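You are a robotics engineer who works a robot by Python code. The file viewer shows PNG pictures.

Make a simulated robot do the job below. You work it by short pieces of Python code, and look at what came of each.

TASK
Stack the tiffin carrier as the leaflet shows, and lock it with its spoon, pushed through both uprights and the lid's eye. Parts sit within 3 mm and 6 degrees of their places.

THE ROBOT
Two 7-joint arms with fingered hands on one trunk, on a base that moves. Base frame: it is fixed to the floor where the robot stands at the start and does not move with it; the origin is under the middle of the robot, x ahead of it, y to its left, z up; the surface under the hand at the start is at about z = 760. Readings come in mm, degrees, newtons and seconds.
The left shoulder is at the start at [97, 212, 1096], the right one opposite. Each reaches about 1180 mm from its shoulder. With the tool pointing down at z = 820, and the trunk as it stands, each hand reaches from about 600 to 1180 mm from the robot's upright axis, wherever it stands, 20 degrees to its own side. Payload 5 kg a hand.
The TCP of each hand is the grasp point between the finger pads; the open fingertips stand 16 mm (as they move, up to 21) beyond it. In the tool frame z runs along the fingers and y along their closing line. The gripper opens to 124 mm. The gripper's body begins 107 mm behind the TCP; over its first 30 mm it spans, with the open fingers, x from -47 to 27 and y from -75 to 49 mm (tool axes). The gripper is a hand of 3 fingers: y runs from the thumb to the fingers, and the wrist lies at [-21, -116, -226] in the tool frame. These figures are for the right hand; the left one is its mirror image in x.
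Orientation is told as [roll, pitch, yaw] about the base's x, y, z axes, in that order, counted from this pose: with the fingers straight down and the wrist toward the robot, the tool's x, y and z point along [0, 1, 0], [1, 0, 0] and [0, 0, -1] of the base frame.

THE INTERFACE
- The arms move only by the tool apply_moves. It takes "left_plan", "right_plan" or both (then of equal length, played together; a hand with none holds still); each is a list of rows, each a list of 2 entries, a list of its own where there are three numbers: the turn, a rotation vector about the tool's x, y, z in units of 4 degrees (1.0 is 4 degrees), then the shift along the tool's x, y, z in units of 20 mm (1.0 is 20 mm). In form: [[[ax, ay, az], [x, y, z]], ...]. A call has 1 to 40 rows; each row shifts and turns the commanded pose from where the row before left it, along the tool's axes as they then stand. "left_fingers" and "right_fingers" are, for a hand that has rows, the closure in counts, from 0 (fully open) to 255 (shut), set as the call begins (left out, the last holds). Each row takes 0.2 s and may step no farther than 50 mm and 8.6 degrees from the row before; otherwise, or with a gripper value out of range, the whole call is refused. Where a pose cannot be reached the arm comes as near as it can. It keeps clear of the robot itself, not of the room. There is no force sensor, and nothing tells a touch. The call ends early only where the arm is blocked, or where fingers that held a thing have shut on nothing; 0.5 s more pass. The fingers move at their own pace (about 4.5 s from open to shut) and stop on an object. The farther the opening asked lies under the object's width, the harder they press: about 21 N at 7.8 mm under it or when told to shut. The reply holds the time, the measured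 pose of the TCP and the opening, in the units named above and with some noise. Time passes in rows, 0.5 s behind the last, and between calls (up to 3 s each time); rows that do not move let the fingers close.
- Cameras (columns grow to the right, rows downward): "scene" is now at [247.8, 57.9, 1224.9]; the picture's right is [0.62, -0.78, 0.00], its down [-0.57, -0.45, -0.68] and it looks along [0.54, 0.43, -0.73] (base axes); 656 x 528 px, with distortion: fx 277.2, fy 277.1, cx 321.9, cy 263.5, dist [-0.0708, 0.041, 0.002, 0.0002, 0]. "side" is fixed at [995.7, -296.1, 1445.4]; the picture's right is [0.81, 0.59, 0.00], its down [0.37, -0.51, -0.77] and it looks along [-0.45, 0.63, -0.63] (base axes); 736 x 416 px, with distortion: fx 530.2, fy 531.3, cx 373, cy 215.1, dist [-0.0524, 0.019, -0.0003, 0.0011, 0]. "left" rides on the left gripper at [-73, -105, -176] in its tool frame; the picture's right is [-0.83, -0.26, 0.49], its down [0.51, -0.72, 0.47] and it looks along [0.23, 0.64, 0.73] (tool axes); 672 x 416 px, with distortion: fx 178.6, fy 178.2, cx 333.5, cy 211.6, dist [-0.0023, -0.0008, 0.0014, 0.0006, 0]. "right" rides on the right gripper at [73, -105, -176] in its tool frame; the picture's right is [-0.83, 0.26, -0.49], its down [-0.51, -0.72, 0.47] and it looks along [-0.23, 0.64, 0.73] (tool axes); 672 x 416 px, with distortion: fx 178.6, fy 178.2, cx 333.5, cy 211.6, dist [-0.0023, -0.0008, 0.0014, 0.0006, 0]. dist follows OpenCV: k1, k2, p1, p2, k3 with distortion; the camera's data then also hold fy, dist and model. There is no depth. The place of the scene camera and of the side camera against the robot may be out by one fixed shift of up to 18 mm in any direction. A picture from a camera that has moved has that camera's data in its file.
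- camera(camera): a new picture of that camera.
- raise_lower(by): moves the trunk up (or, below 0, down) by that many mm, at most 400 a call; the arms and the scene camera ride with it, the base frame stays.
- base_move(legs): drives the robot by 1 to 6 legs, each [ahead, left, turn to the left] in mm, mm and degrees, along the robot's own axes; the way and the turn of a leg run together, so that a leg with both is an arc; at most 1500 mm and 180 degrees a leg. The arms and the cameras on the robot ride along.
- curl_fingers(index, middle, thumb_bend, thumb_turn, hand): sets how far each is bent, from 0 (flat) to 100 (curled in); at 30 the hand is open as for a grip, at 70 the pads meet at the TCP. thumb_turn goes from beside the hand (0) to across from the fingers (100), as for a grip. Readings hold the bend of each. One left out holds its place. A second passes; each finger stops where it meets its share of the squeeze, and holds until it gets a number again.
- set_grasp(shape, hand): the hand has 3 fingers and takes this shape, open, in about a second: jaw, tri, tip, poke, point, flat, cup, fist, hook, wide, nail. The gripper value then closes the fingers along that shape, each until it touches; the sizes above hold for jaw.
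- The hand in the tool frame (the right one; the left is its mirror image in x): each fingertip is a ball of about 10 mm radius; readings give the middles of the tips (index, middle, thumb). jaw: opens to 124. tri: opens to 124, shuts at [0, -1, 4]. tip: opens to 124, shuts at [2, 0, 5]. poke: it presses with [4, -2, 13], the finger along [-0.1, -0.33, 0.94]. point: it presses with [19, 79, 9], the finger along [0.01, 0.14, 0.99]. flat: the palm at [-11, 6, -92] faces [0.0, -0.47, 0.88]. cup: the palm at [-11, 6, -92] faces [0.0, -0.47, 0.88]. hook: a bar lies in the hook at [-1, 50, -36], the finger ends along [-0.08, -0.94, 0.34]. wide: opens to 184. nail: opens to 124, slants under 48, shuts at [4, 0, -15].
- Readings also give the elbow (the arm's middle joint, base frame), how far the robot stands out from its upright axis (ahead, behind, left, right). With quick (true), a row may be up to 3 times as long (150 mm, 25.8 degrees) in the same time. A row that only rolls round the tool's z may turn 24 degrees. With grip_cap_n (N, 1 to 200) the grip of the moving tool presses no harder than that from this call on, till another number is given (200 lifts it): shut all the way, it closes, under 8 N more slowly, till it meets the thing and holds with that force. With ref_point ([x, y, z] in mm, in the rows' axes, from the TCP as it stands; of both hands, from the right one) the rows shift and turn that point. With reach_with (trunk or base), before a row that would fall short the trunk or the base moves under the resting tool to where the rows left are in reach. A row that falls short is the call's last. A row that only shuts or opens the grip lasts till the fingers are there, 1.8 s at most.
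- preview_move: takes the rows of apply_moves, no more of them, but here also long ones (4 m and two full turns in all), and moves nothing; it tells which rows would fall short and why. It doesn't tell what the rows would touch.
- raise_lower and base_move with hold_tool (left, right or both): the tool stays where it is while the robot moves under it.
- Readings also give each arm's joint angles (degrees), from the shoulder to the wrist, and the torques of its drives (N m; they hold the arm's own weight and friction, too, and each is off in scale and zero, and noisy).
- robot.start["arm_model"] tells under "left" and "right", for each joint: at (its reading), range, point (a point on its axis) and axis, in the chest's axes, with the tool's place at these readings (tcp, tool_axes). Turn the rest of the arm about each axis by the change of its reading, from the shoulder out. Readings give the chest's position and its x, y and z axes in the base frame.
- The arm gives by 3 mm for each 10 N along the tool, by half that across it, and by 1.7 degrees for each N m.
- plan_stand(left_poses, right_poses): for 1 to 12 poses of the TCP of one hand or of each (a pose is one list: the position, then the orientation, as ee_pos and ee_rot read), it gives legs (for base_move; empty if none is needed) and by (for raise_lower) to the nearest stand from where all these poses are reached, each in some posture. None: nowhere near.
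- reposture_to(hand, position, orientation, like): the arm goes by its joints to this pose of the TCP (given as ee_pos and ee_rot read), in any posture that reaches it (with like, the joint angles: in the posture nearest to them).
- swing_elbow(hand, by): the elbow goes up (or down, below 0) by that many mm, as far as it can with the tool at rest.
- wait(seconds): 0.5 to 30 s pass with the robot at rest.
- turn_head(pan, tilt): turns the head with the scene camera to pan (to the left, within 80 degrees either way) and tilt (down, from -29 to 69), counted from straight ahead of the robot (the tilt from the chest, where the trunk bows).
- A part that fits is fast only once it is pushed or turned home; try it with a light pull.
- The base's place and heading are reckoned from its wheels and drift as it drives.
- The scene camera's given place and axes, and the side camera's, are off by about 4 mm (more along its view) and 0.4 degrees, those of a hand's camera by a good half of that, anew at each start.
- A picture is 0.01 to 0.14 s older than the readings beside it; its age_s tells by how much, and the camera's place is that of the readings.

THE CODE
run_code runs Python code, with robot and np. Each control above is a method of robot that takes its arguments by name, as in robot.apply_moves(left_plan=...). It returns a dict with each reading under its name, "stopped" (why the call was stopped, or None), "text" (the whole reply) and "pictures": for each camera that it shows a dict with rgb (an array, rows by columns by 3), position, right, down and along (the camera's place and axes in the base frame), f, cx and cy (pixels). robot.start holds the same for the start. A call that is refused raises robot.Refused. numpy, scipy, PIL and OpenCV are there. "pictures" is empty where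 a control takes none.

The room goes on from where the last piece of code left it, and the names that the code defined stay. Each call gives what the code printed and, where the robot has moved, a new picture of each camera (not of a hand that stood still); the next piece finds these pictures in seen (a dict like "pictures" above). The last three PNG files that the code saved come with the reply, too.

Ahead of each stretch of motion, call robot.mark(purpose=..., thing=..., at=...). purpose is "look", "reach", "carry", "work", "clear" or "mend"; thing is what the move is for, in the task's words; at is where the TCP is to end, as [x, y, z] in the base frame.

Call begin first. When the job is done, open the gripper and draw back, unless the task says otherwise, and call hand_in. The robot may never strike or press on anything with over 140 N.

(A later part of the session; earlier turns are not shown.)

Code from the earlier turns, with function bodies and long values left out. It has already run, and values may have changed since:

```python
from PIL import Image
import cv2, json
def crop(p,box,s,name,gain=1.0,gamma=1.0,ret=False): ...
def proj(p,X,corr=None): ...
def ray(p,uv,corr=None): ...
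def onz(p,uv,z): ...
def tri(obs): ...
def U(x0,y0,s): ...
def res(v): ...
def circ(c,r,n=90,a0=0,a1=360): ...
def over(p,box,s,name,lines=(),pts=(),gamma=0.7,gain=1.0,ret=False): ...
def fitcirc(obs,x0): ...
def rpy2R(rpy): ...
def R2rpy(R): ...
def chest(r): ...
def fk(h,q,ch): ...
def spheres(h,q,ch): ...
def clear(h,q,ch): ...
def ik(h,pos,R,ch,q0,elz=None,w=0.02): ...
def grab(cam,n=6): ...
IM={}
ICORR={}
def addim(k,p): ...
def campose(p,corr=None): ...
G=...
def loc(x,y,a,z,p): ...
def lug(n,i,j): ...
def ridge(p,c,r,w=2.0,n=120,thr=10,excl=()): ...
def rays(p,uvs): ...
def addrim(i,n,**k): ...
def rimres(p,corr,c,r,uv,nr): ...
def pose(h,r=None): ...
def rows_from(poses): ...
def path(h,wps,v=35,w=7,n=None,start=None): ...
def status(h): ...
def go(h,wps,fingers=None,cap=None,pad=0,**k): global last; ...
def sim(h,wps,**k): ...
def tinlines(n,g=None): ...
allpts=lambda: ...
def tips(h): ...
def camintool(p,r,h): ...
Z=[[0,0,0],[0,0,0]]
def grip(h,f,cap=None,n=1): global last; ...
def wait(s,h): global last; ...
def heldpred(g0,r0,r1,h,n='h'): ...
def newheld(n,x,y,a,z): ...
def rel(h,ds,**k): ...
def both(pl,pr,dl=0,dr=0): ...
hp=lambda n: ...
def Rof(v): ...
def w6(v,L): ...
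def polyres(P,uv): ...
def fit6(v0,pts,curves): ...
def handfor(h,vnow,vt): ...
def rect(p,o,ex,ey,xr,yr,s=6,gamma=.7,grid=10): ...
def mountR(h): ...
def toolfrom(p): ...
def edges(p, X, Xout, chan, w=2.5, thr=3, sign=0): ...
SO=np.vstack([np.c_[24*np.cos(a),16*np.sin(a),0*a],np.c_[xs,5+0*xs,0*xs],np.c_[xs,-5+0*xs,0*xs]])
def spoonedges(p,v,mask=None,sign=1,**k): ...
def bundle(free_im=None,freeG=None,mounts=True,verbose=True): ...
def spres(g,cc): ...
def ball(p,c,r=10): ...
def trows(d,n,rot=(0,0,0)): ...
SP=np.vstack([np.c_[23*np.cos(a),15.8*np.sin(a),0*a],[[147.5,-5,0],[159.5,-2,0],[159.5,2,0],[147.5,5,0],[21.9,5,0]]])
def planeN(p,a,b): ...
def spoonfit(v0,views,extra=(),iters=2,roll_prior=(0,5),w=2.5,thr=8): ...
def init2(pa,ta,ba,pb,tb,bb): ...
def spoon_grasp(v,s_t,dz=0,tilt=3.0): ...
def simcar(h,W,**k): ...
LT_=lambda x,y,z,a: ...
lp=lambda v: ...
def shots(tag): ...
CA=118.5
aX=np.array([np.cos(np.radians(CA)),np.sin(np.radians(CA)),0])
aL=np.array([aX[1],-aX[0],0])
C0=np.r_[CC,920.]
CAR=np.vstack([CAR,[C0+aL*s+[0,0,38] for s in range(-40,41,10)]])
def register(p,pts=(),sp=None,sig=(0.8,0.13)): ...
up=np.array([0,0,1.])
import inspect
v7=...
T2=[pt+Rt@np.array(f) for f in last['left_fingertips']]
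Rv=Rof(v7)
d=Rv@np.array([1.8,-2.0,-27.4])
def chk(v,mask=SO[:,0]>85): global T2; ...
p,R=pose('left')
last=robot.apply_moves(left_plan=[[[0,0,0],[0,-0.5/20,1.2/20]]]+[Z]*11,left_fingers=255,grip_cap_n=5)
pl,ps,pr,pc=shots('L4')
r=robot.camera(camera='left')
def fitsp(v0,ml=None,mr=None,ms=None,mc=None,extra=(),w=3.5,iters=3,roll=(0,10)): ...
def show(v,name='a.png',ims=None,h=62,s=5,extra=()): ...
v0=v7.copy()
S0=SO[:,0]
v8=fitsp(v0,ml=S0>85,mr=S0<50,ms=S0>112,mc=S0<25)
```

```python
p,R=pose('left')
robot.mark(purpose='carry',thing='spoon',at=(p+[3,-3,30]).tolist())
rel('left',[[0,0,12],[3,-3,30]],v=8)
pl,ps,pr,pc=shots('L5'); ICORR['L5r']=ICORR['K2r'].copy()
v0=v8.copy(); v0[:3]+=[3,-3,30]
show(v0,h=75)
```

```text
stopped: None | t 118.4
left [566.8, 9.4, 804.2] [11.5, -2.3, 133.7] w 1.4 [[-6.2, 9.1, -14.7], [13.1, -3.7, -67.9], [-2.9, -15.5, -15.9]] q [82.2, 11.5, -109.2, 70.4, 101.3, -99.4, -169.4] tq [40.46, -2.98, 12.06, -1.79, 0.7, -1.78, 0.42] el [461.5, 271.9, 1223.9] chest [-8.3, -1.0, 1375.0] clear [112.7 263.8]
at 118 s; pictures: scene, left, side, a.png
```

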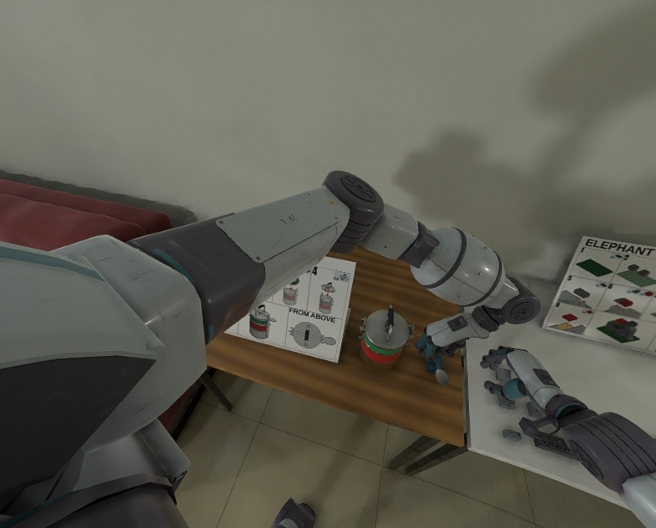

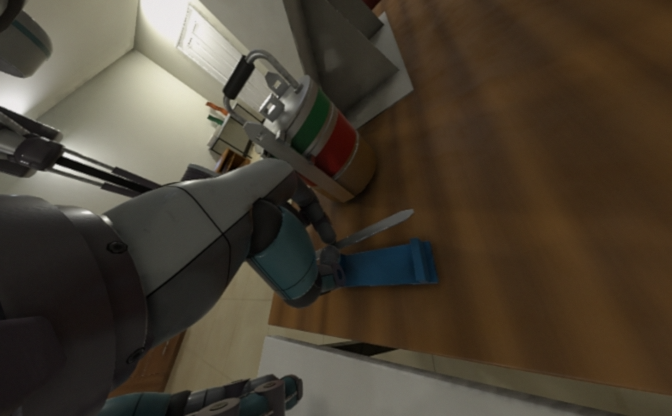

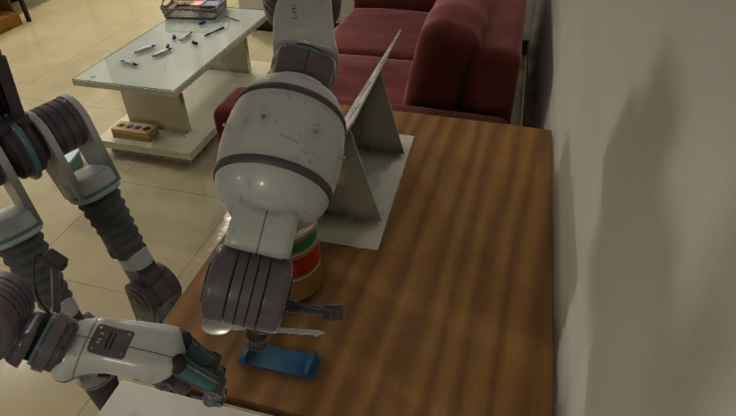

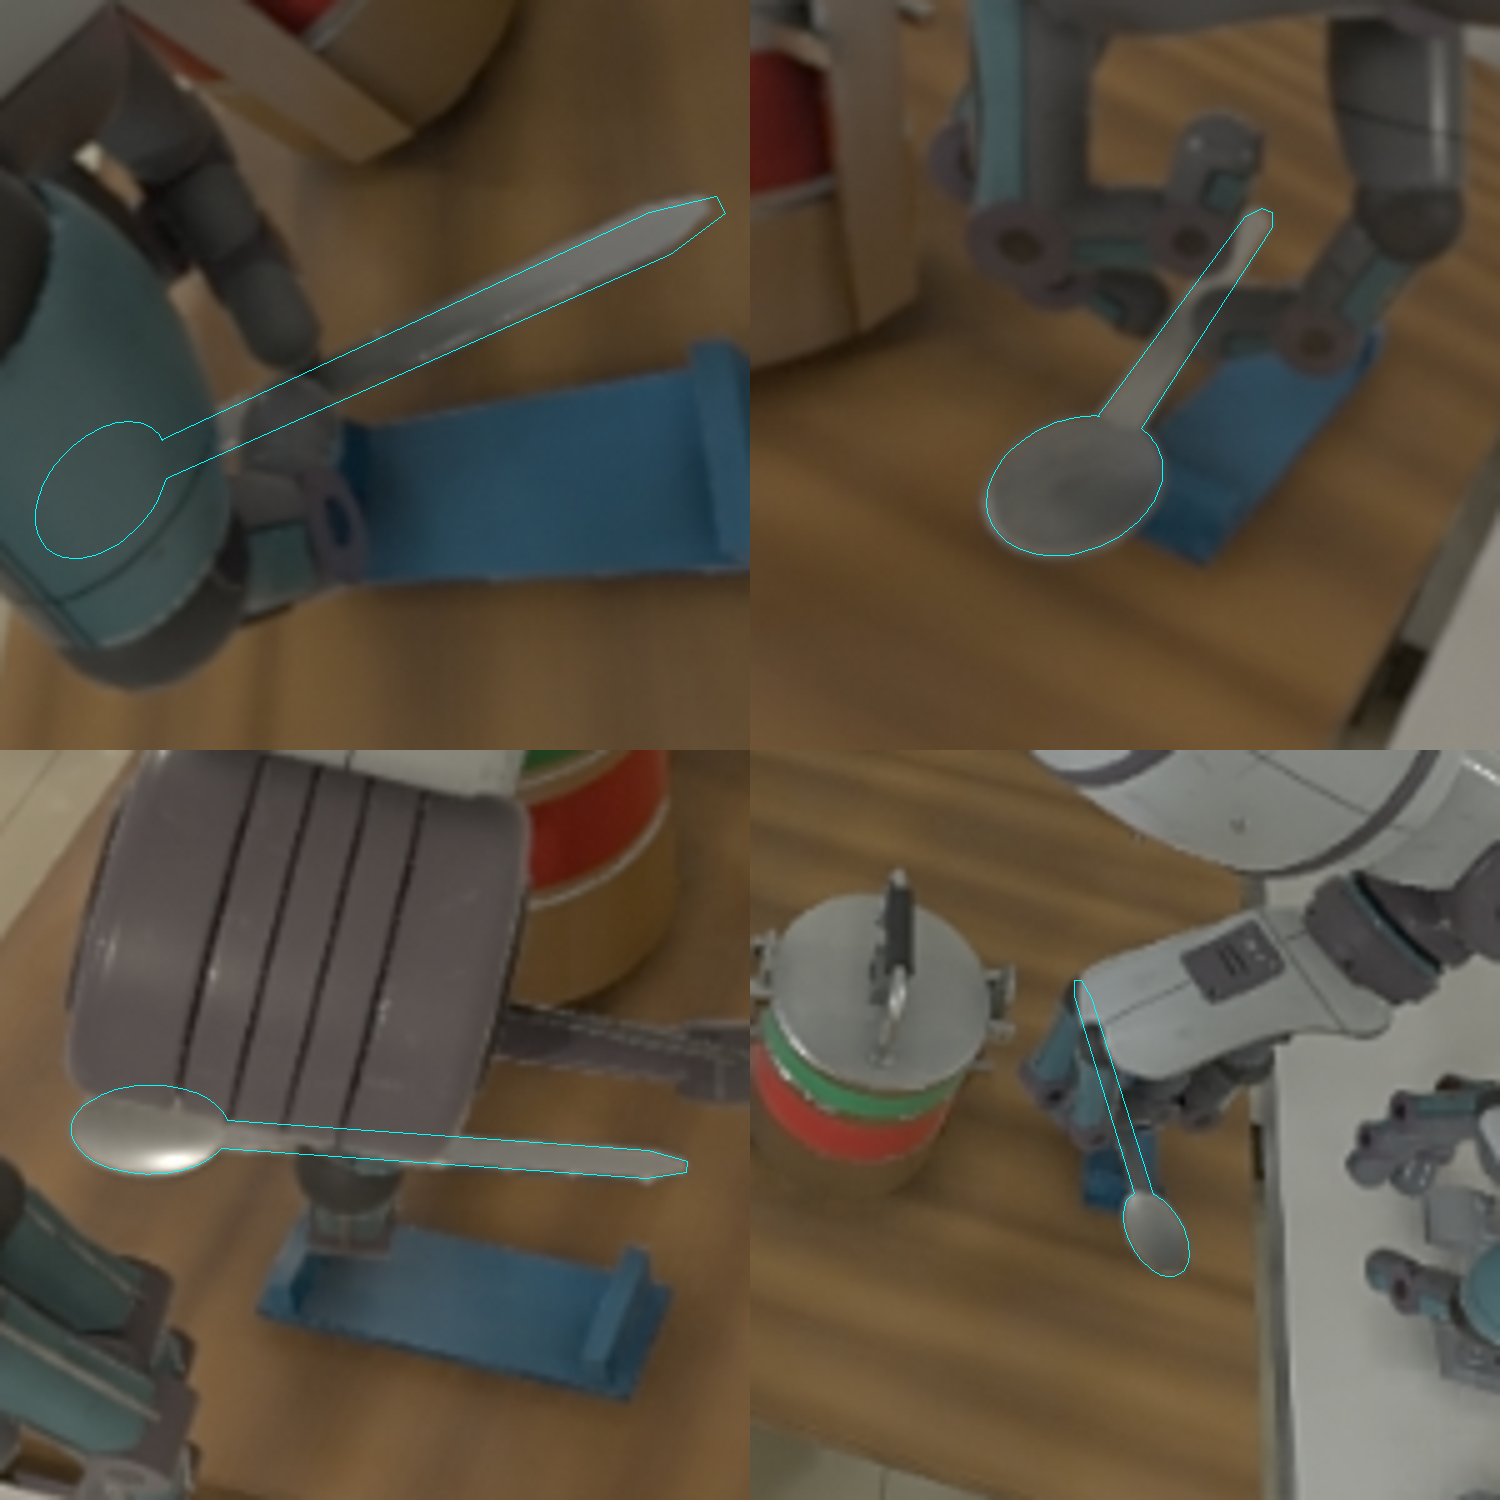

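```python
v9=fitsp(v0,ml=S0>85,mr=S0<50,ms=S0>112,mc=S0<25,w=2.5)
def inhand(v,img=None):
    p,R=toolfrom(img) if img is not None else pose('left')
    return R.T@(v[:3]-p),R.T@Rof(v)
for v,im in ((v8,IM['L4l']),(v9,pl)):
    a,B=inhand(v,im); print(a,(a+B@[159.5,0,0]).round(1),(a+B@[67,0,0]).round(1),B.round(3).tolist())
def vtar(depth,dl=0,dz=0,pitch=0,dyaw=0):
    v=np.r_[0,0,0,0,pitch,CA+dyaw].astype(float); tip=np.r_[C0[:2],920.3]+aX*(depth-60.3)+aL*dl+[0,0,dz]
    v[:3]=tip-Rof(v)@[159.5,0,0]; return v
H=handfor('left',v9,vtar(-14)); H[5]%=360; print(H)
s=np.r_[last['left_ee_pos'],last['left_ee_rot']]
W=[[582,-4,860,9.5,-1,158],H]
PL=path('left',W,v=22,w=6); rl,rr,m=both(PL,[pose('right')])
a,B=inhand(v9); sr=spheres('right',np.array(last['right_joint angles']),chest(last))
for p,R in PL:
    X=p+(a+SO@B.T)@R.T; X=np.vstack([X,p+R@(a+B@[159.5,0,0])])
    print(p.round(0),R2rpy(R).round(0),'spoon-right',(np.linalg.norm(X[:,None]-sr[None,:,:3],axis=2)-sr[None,:,3]).min().round(0),'spoon-car',np.linalg.norm(X[:,None]-CAR[None],axis=2).min().round(0))
print(robot.preview_move(left_plan=rl)['text'])
```

```text
spoon [519.76, -27.53, 819.12, 4.03, 8.02, 37.94] sd [0.3, 0.36, 0.52, 1.2, 0.53, 0.34] rms 0.45 [38, 57, 22, 41] tip [644.3  69.6 796.9]
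[60.1  5.3 -2.8] [-97.6 -14.8 -15.9] [-6.1 -3.1 -8.3] [[-0.989, -0.122, 0.087], [-0.126, 0.991, -0.035], [-0.082, -0.045, -0.996]]
[59.4  4.2 -2.1] [-98.9 -12.5 -12.4] [-7.1 -2.8 -6.4] [[-0.992, -0.102, 0.069], [-0.105, 0.993, -0.045], [-0.064, -0.052, -0.997]]
[586.8  -8.  913.9   3.9   2.5 214.5]
rows 16 min[-errL,-errR,arms,Lleaf,Lwall,Rleaf,Rwall,Lup,Rup] [ -0.   -0.   20.8 112.6 246.3 361.5 366.9  95.8 238.6] [ 86.1  27.5 -99.   86.  115.5 -71.1 -97. ] [ 37.4  52.9 -60.1 111.1  28.2 -30.6  42.1]
[567.   9. 804.] [ 11.  -2. 134.] spoon-right 97.0 spoon-car 81.0
[568.   8. 809.] [ 11.  -2. 136.] spoon-right 93.0 spoon-car 81.0
[571.   5. 820.] [ 11.  -2. 139.] spoon-right 85.0 spoon-car 82.0
[576.   1. 835.] [ 11.  -2. 145.] spoon-right 76.0 spoon-car 84.0
[580.  -2. 848.] [ 10.  -1. 151.] spoon-right 68.0 spoon-car 83.0
[582.  -4. 858.] [ 10.  -1. 157.] spoon-right 55.0 spoon-car 79.0
[583.  -5. 867.] [  9.  -1. 163.] spoon-right 45.0 spoon-car 72.0
[584.  -5. 875.] [  9.  -0. 168.] spoon-right 35.0 spoon-car 67.0
[584.  -6. 882.] [  8.  -0. 174.] spoon-right 26.0 spoon-car 60.0
[585.  -6. 890.] [  7.   0. 180.] spoon-right 19.0 spoon-car 51.0
[586.  -7. 896.] [   7.    1. -174.] spoon-right 13.0 spoon-car 42.0
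[586.  -7. 902.] [   6.    1. -169.] spoon-right 10.0 spoon-car 35.0
[586.  -8. 907.] [   6.    1. -163.] spoon-right 8.0 spoon-car 28.0
[587.  -8. 911.] [   5.    2. -157.] spoon-right 9.0 spoon-car 21.0
[587.  -8. 913.] [   5.    2. -151.] spoon-right 11.0 spoon-car 17.0
[587.  -8. 914.] [   4.    2. -147.] spoon-right 13.0 spoon-car 16.0
[587.  -8. 914.] [   4.    3. -145.] spoon-right 15.0 spoon-car 16.0
every row is in reach
left fingertips at the last pose, as now bent (base frame): [[573.0, -8.0, 927.0], [591.0, -14.0, 982.0], [595.0, 4.0, 930.0]]
at 118 s; pictures: scene, side
```

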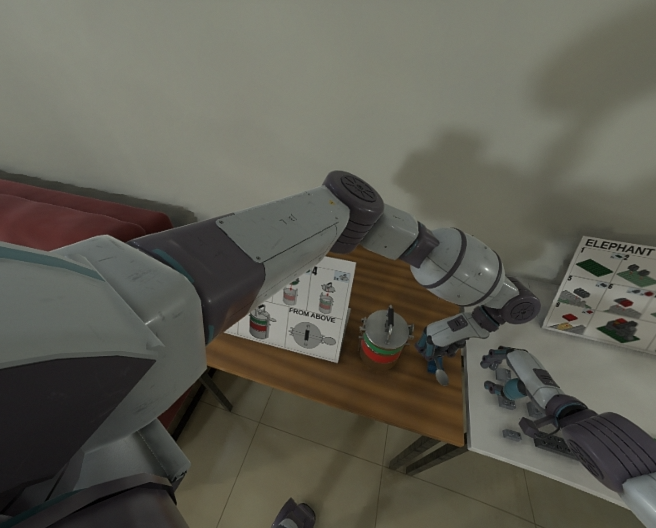

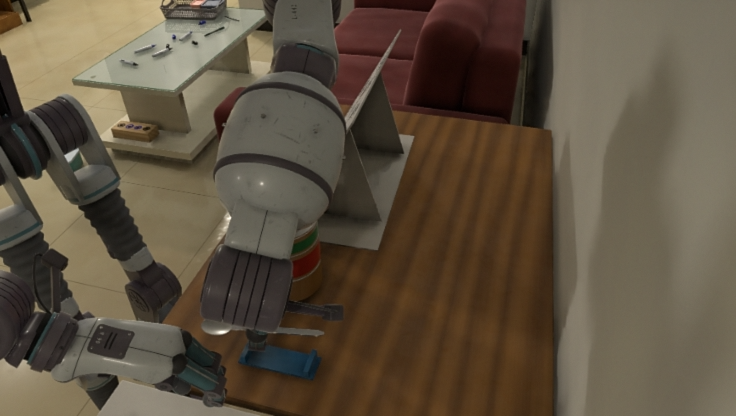

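```python
H=handfor('left',v9,vtar(-14)); H[5]%=360; H[5]+=0.5; H[3]+=0.4
W=[[582,-4,860,9.5,-1,158],H]
PL=path('left',W,v=20,w=5.5)
sR=np.r_[last['right_ee_pos'],last['right_ee_rot']]
PR=path('right',[sR+np.r_[-aX*35+aL*10,0,0,0]],n=8)
rl,rr,m=both(PL,PR)
robot.mark(purpose='carry',thing='spoon',at=H[:3].tolist())
last=robot.apply_moves(left_plan=rl,right_plan=rr); status('left'); status('right')
pl,ps,pr,pc=shots('L6')
show(vtar(-14),h=90,s=4)
```

```text
rows 17 min[-errL,-errR,arms,Lleaf,Lwall,Rleaf,Rwall,Lup,Rup] [ -0.   -0.   31.2 111.3 246.3 361.5 352.6  95.8 238.6] [ 86.   27.8 -98.9  86.4 115.4 -70.6 -96.8] [ 41.1  54.2 -62.4 107.4  34.  -27.2  38.5]
stopped: None | t 122.2
left [584.8, -7.4, 915.2] [4.3, 2.5, -145.1] w 1.4 [[-6.2, 9.1, -14.7], [13.1, -3.7, -67.9], [-2.9, -15.5, -15.9]] q [85.9, 27.8, -98.9, 86.5, 115.4, -70.5, -96.8] tq [39.2, -1.12, 15.53, 0.38, 1.23, -0.52, 0.53] el [439.2, 404.0, 1269.9] chest [-8.6, -1.1, 1375.3] clear [111.8 260.8]
stopped: None | t 122.2
right [615.0, -143.5, 837.3] [11.7, -15.2, 26.0] w 26.3 [[9.3, 22.6, 6.1], [-15.8, 22.5, 4.8], [-0.2, -24.8, 4.5]] q [41.3, 54.2, -62.5, 107.3, 34.7, -27.2, 38.1] tq [26.86, 17.34, 15.38, 11.12, -0.13, 1.53, -0.25] el [187.3, -582.2, 1120.7] chest [-8.6, -1.1, 1375.3] clear [396.3 351.5]
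at 122 s; pictures: scene, right, left, side, a.png
```

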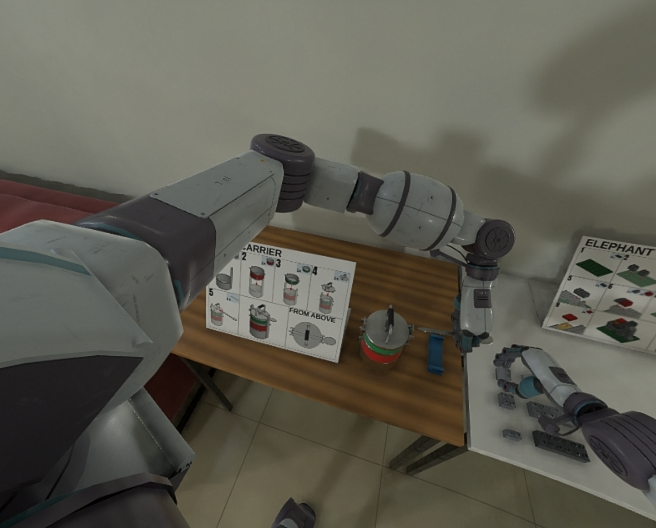

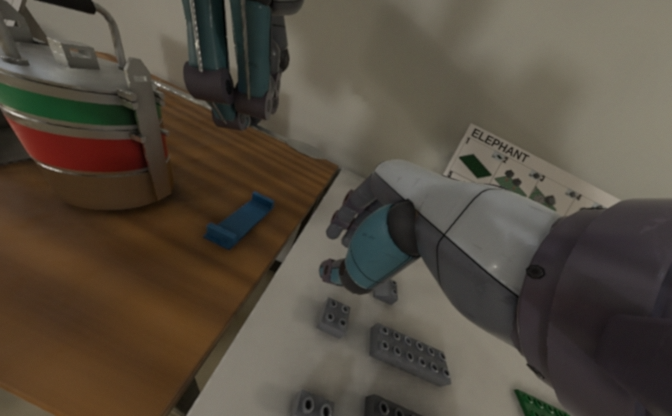

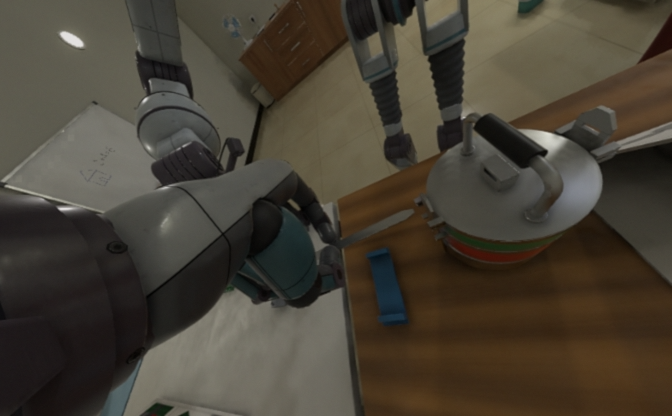

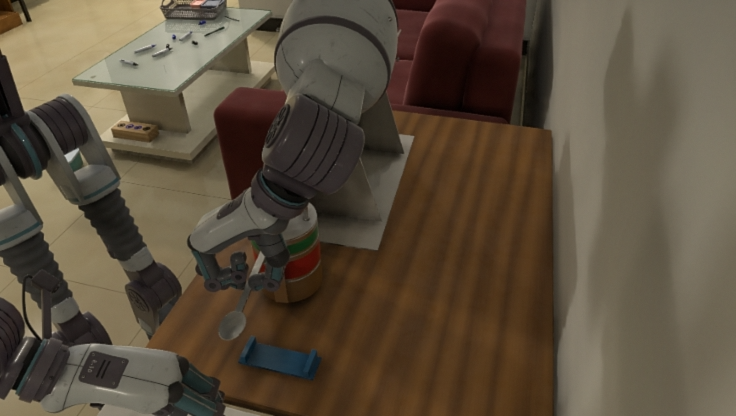

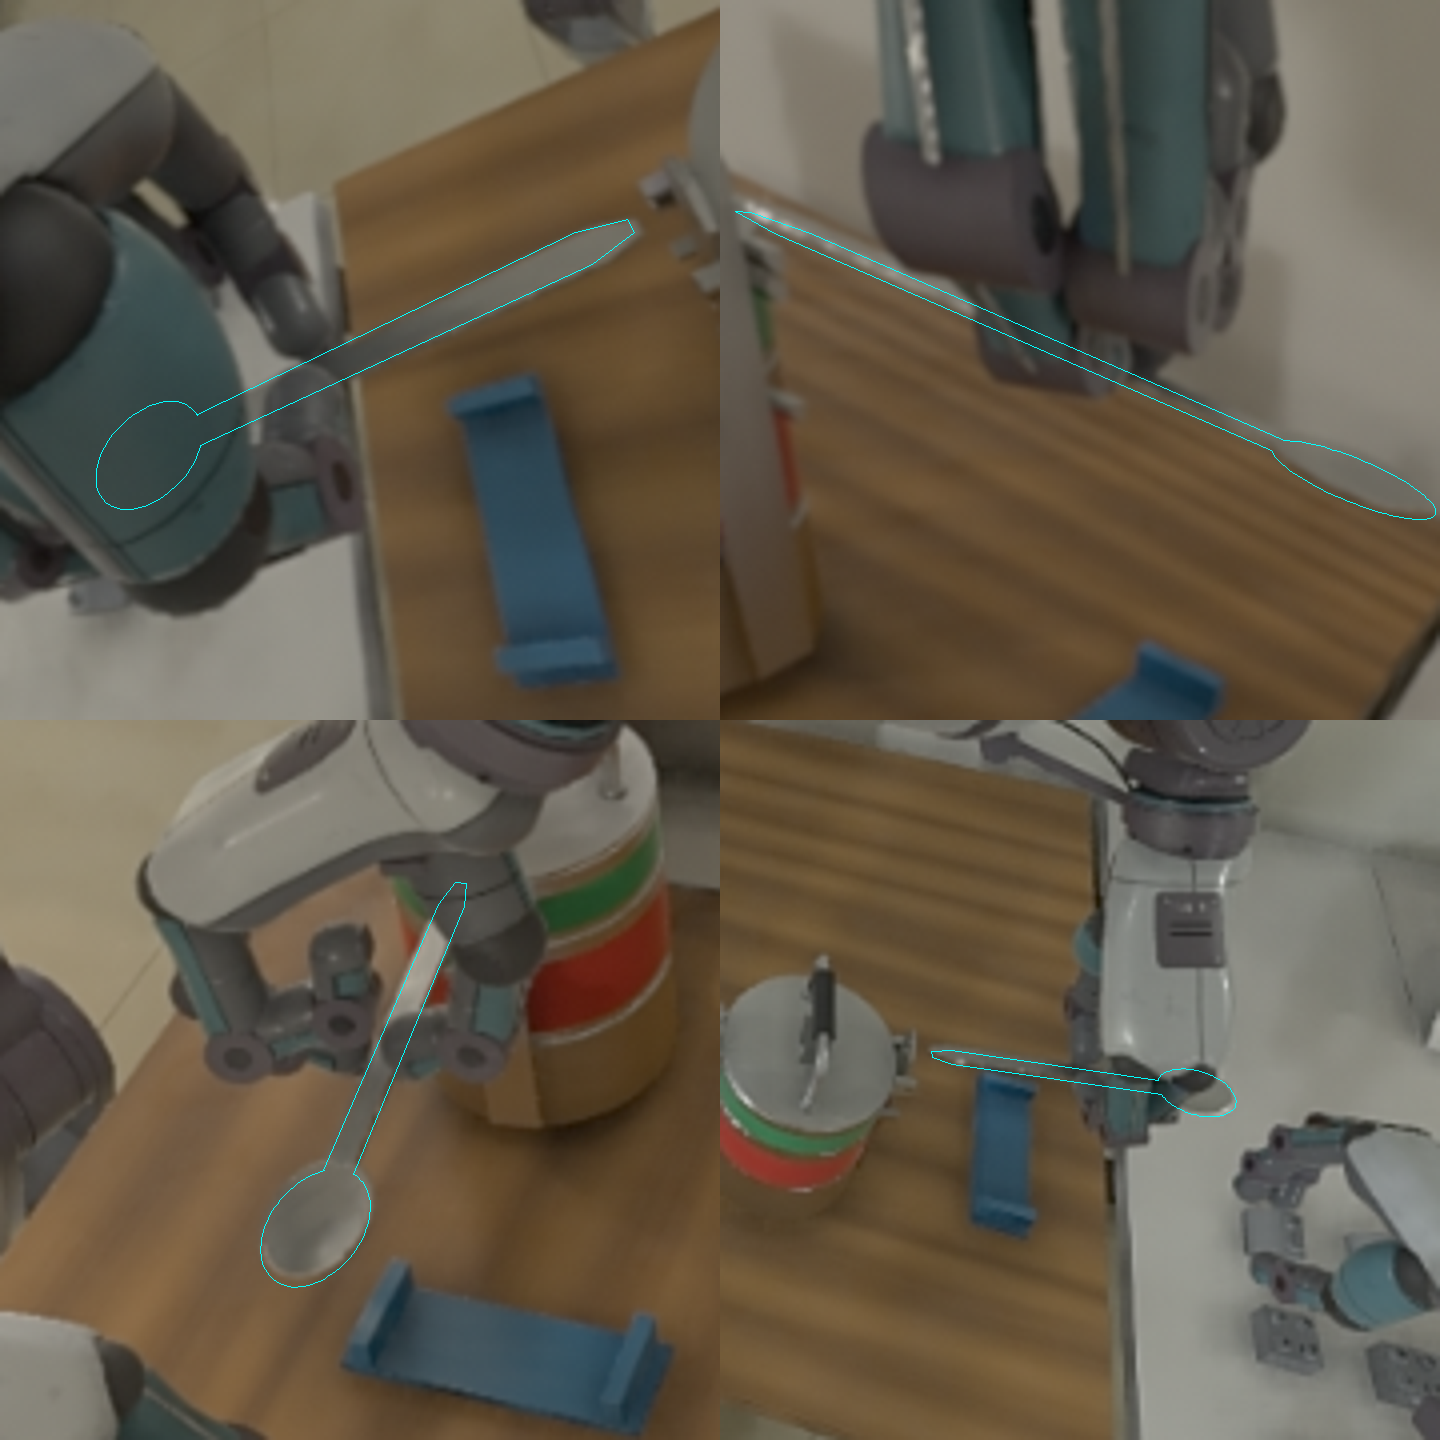

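```python
def cw(x,l,z): return np.r_[C0[:2],0]+aX*x+aL*l+np.array([0,0,z])
def slot(x,w=12.5,h=5,z=920.3,l=0): return np.array([cw(x,l+a*w/2,z+b*h/2) for a,b in ((-1,-1),(1,-1),(1,1),(-1,1),(-1,-1))])
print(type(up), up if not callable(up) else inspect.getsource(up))
print({k:np.round(v,2).tolist() for k,v in G.items()})
MOD=[slot(-60.3),slot(57.3),slot(-6,15,5.7,920.25,-0.7)]
over(pr,(40,25,200,135),9,'a.png',lines=MOD+[w6(vtar(-14),SP)],gamma=.7)
crop(pr,(105,45,195,125),14,'b.png',gamma=.8,gain=1.3)
over(pl,(380,95,630,255),6,'c.png',lines=MOD+[w6(vtar(-14),SP)],gamma=.7)
```

```text
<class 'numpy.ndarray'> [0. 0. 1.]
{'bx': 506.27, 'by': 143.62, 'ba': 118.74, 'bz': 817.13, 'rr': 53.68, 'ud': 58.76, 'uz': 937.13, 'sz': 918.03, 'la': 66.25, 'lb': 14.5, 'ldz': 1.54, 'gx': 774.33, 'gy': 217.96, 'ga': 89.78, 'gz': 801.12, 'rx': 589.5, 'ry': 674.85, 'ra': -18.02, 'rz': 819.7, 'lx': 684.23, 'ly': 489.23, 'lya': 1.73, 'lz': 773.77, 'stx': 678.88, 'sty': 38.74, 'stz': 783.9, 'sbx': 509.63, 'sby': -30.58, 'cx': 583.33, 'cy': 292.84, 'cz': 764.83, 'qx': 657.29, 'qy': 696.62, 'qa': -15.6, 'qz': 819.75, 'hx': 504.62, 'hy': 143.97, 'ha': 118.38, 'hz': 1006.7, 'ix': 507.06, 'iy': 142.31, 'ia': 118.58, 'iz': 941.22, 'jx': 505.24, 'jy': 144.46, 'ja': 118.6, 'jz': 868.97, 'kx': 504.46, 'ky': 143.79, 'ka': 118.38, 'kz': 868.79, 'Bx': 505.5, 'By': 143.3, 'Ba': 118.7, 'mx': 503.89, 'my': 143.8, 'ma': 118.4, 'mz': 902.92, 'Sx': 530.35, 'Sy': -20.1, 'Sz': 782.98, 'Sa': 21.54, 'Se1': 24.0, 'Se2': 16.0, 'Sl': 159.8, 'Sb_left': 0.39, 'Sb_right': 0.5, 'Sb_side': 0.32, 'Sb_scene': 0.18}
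at 122 s; pictures: a.png, b.png, c.png
```

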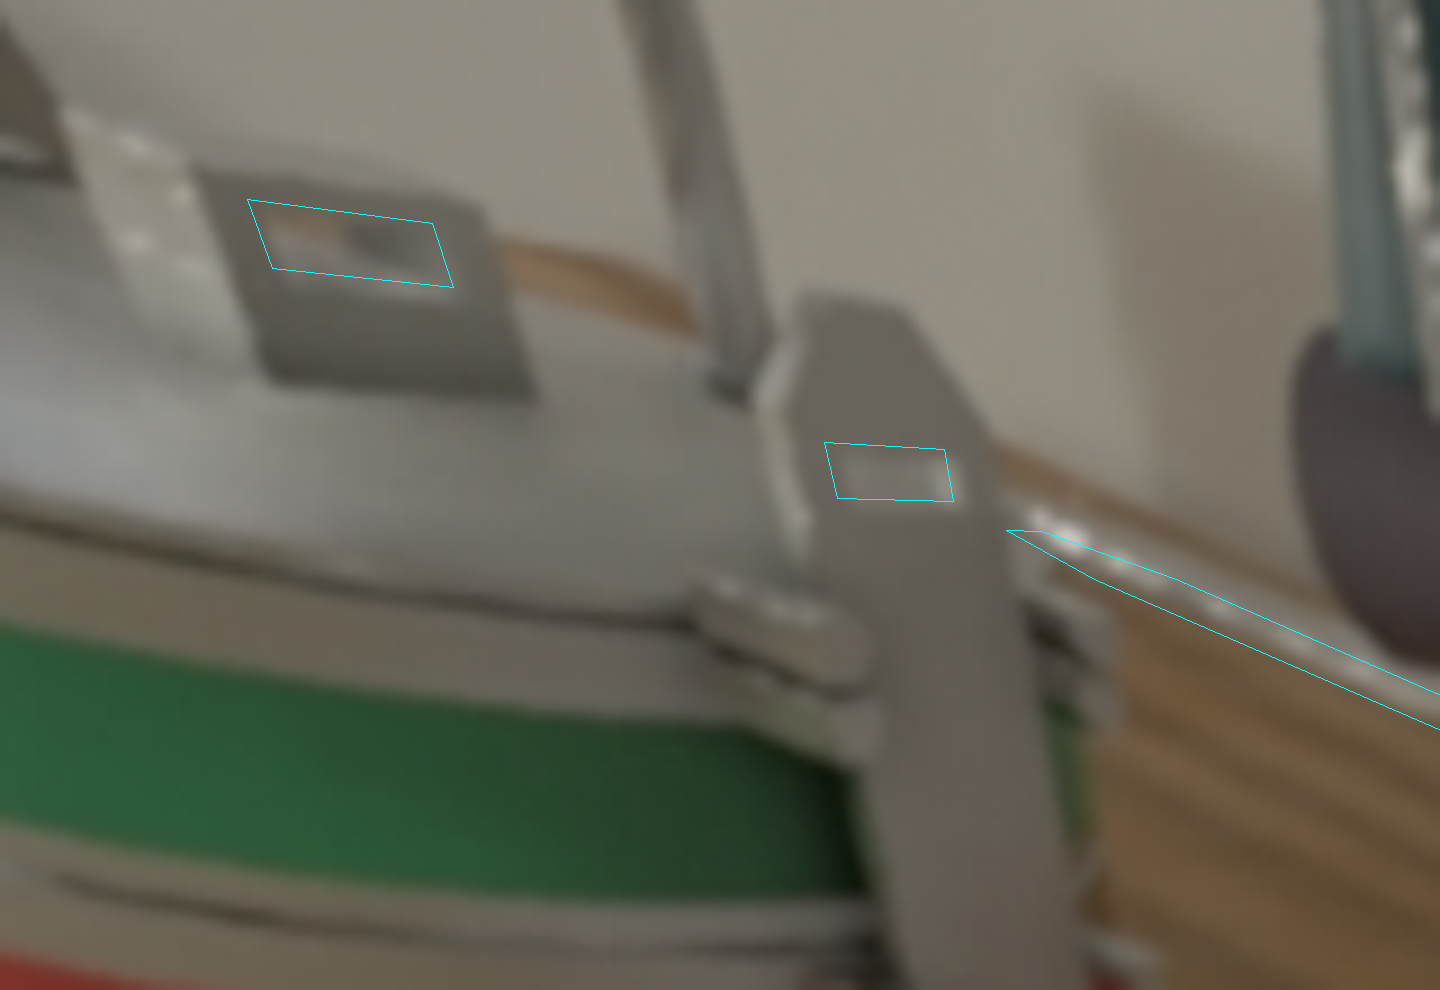

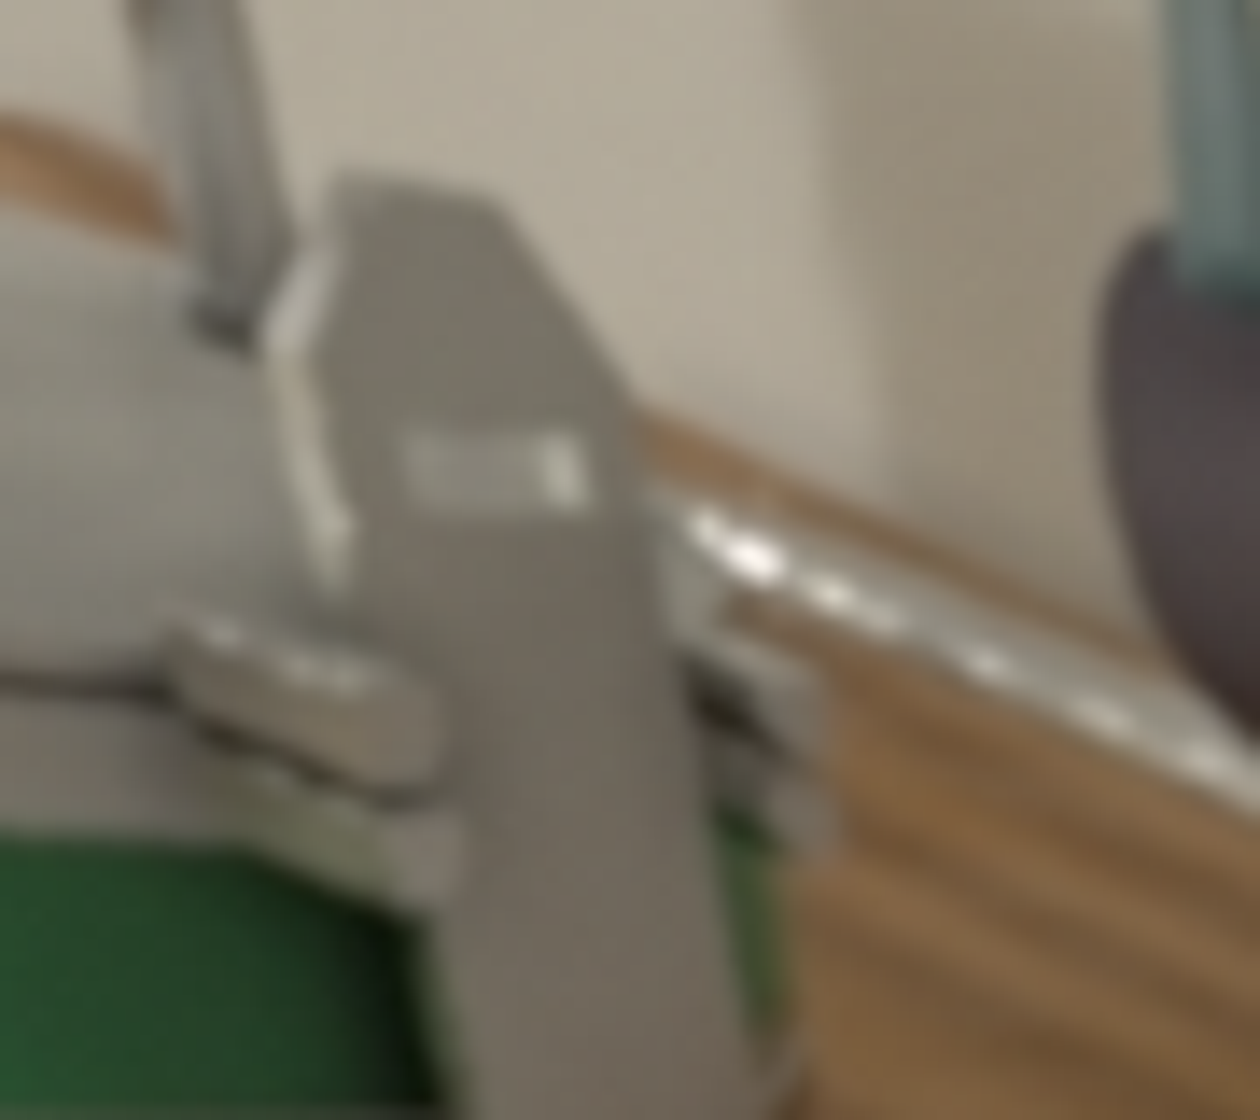

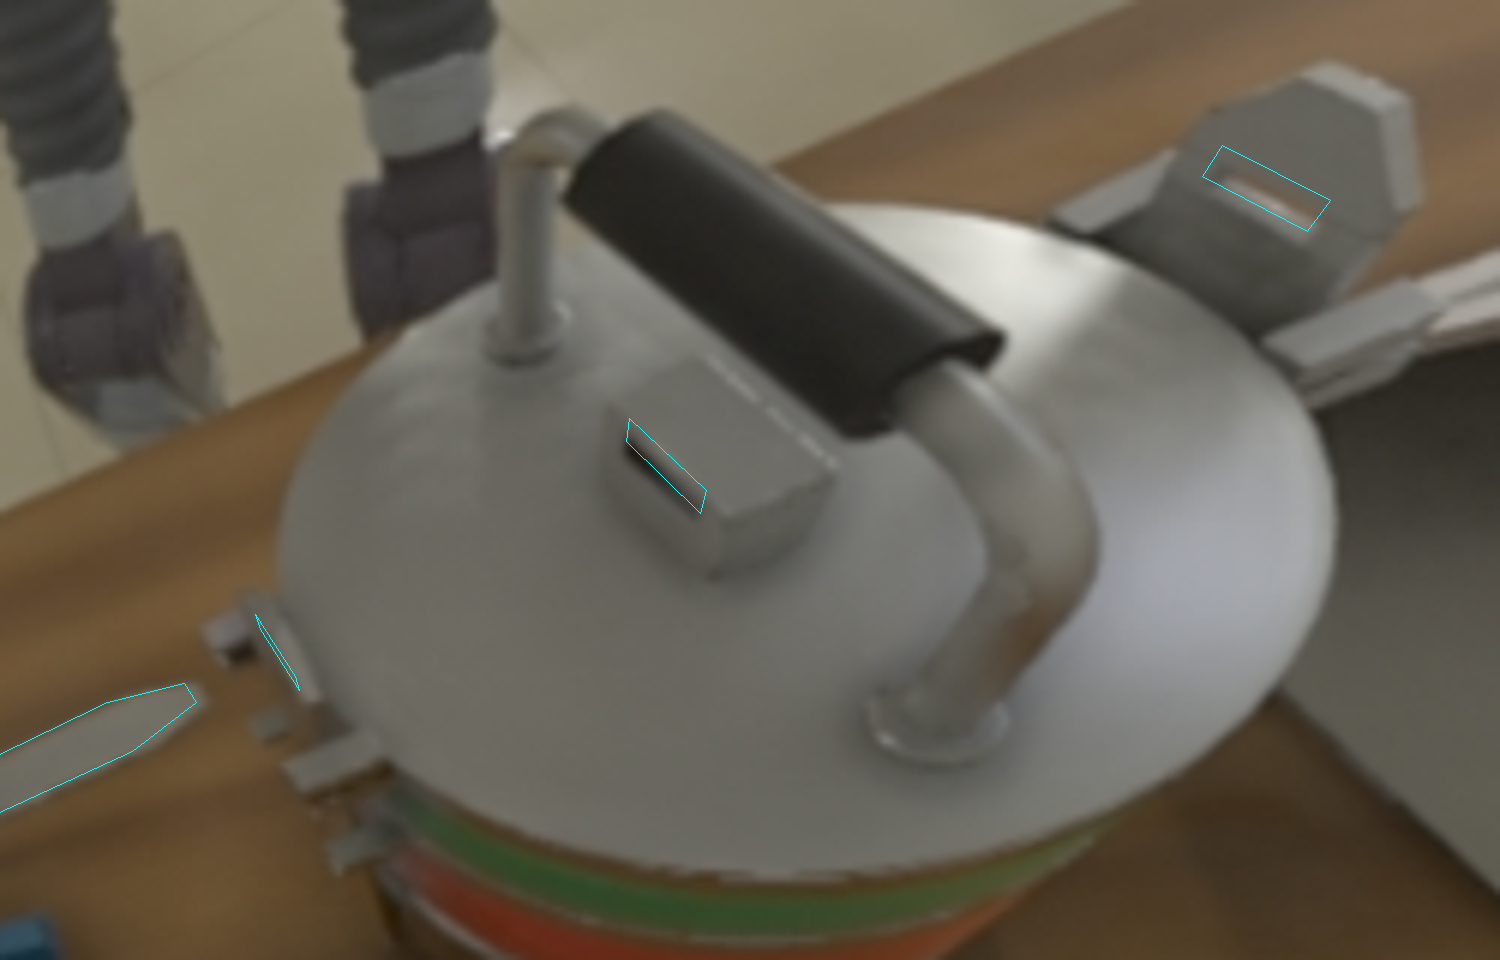

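```python
pl=addim('L7l',grab('left',14)); pr=addim('L7r',grab('right',14))
def faces():
    A=[rect(pr,cw(-60.3,0,920.3),aL,up,(-20,20),(-16,20),s=14,grid=5),rect(pr,cw(-6,0,920.3),aL,up,(-20,20),(-16,20),s=14,grid=5)]
    B=[rect(pl,cw(57.3,0,920.3),aL,up,(-20,20),(-16,20),s=14,grid=5),rect(pl,cw(-6,0,920.3),aL,up,(-20,20),(-16,20),s=14,grid=5)]
    a=np.vstack([np.hstack(A),np.hstack(B)]).astype(float); Image.fromarray(np.clip((a-50)*2.0,0,255).astype(np.uint8)).save('a.png')
faces()
a=rect(pl,cw(0,0,937),aX,-aL,(-80,80),(-20,20),s=9,grid=5); b=rect(pl,cw(0,0,926),aX,-aL,(-80,80),(-20,20),s=9,grid=5); c=rect(pl,cw(0,0,908),aX,-aL,(-80,80),(-25,25),s=9,grid=5)
Image.fromarray(np.clip((np.vstack([a,b,c]).astype(float)-50)*2,0,255).astype(np.uint8)).save('b.png')
print(campose(pl)[1]-C0, [(campose(p)[1]-C0)@np.c_[aX,aL,up] for p in (pl,pr,ps,pc)])
```

```text
[111.4 -25.6 167.5] [array([-75.6,  85.7, 167.5]), array([-263.6, -188.3,   71.2]), array([-624. ,  229.5,  519.3]), array([ 100.6, -382.1,  604.9])]
at 122 s; pictures: a.png, b.png
```

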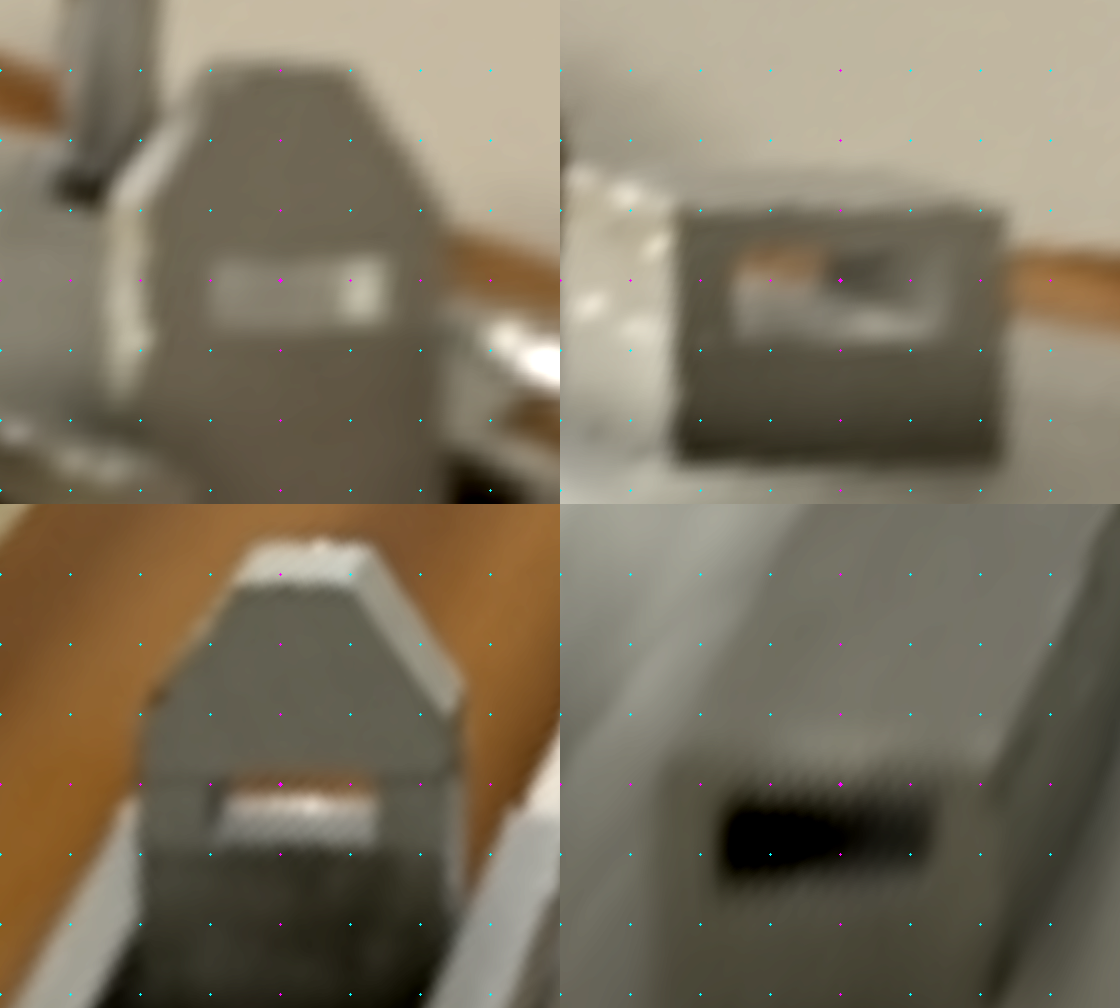

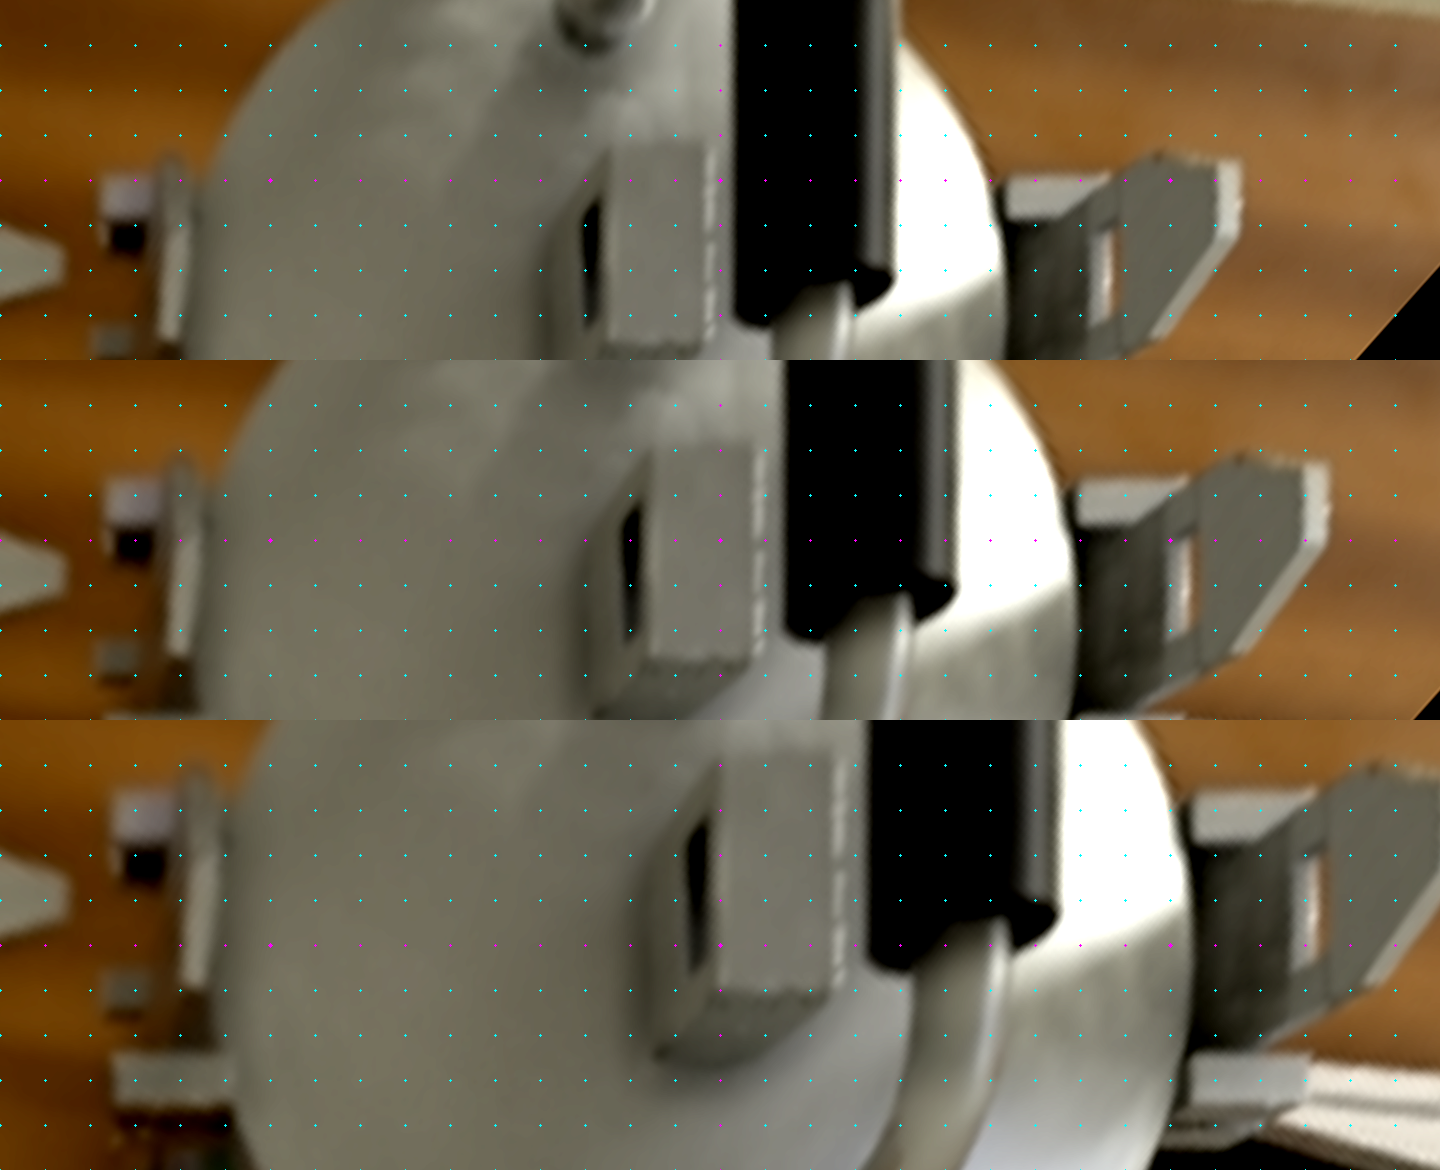

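```python
qr=[(cw(-60.3,0,920.3),proj(pr,cw(-60.3,1.35,919.4)),0.1),(cw(-5.4,-0.4,920.3),proj(pr,cw(-6,0.15,919.4)),0.3)]
ql=[(cw(57.3,0,920.3),proj(pl,cw(57.3,0.9,918.4)),0.15),(cw(58.8,0,936.6),proj(pl,cw(56.7,2.1,937)),0.3),(cw(-58.8,0,936.6),proj(pl,cw(-60.7,1.4,937)),0.3)]
register(pr,qr,sig=(1.2,0.15)); register(pl,ql,sig=(1.2,0.15))
def strips(xr=(-240,20),name='a.png',s=6):
    a=rect(pr,cw(0,0,920.3),aX,up,xr,(-15,15),s=s,grid=5); b=rect(pl,cw(0,0,920.3),aX,-aL,xr,(-20,20),s=s,grid=5)
    Image.fromarray(np.clip((np.vstack([a,b]).astype(float)-40)*1.6,0,255).astype(np.uint8)).save(name)
strips()
strips((-130,-40),'b.png',16)
def prof(p,x0,x1,ax,rng=(-9,9),st=0.5):
    t=np.arange(rng[0],rng[1]+.01,st); xs=np.arange(x0,x1,0.5)
    X=cw(0,0,920.3)+xs[None,:,None]*aX+t[:,None,None]*ax; uv=proj(p,X).astype(np.float32)
    return t,cv2.remap(np.asarray(p['rgb'],np.float32),uv[...,0],uv[...,1],cv2.INTER_CUBIC).mean(1)
for x0,x1 in ((-100,-88),(-118,-104),(-200,-185)):
    t,c=prof(pr,x0,x1,up,(-6,7)); print(x0,x1); print(np.c_[t,c].round(1).T)
```

```text
L7r [-0.68, -0.32, -0.56, 0.02, -0.05, 0.05] [-0.2  0.2  0.5 -0.6]
L7l [1.48, -1.71, 0.47, -0.0, -0.06, -0.17] [-0.9  0.2  1.1 -1.   1.1  0.4]
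-100 -88
[[ -6.   -5.5  -5.   -4.5  -4.   -3.5  -3.   -2.5  -2.   -1.5  -1.   -0.5   0.    0.5   1.    1.5   2.    2.5   3.    3.5   4.    4.5   5.    5.5   6.    6.5
    7. ]
 [ 69.6  69.4  69.8  71.   72.8  74.6  76.2  76.7  76.2  75.1  75.2  78.   83.9  91.4  97.7 100.3  98.4  94.3  90.8  88.7  87.4  85.6  82.4  78.1  74.5  72.9
   73.7]
 [ 49.8  49.7  49.9  50.8  52.2  53.9  55.6  56.8  57.6  58.6  61.   66.5  75.   84.5  92.4  95.8  94.4  90.3  86.2  83.2  80.5  76.9  71.8  65.7  60.7  58.5
   59.6]
 [ 31.3  31.   31.   31.5  32.5  33.8  35.5  37.1  38.7  41.1  45.2  52.6  62.9  73.9  82.8  86.8  85.5  81.1  76.7  72.9  69.4  64.7  58.4  51.1  45.4  42.8
   44. ]]
-118 -104
[[ -6.   -5.5  -5.   -4.5  -4.   -3.5  -3.   -2.5  -2.   -1.5  -1.   -0.5   0.    0.5   1.    1.5   2.    2.5   3.    3.5   4.    4.5   5.    5.5   6.    6.5
    7. ]
 [ 72.1  74.7  77.   78.7  79.4  79.1  77.6  75.6  74.6  76.4  82.1  90.7  99.9 106.6 109.3 107.4 101.9  95.   87.4  79.5  71.1  62.3  54.3  48.   43.9  41.4
   40.2]
 [ 51.9  54.   56.   57.4  58.3  58.3  57.6  56.9  57.5  61.5  69.6  80.5  91.6 100.  103.9 102.7  97.5  90.6  82.7  74.3  65.1  55.6  46.7  39.8  35.2  32.7
   31.8]
 [ 32.5  34.1  35.5  36.7  37.4  37.7  37.6  37.7  39.5  44.8  54.1  66.2  78.4  87.8  92.5  92.1  87.5  81.   73.5  65.6  56.8  47.6  39.2  32.8  28.8  26.9
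   26.6]]
-200 -185
[[-6.  -5.5 -5.  -4.5 -4.  -3.5 -3.  -2.5 -2.  -1.5 -1.  -0.5  0.   0.5  1.   1.5  2.   2.5  3.   3.5  4.   4.5  5.   5.5  6.   6.5  7. ]
 [70.5 72.3 73.5 73.9 73.3 71.9 70.2 68.7 68.1 68.5 68.9 68.6 67.1 64.7 62.5 61.3 61.1 61.6 62.5 64.  66.  68.2 70.2 71.6 72.4 72.8 73. ]
 [49.  50.6 51.7 52.1 51.9 51.3 50.6 50.7 52.  54.4 57.1 58.8 59.1 58.3 57.4 57.2 57.5 58.2 59.2 60.4 61.9 63.6 65.  66.  66.5 66.6 66.7]
 [27.7 29.  29.9 30.2 30.2 30.  30.2 31.3 33.9 37.8 42.  45.3 47.1 47.7 48.1 48.7 49.7 50.6 51.4 52.2 53.1 54.1 54.9 55.2 55.2 55.1 55. ]]
at 122 s; pictures: a.png, b.png
```

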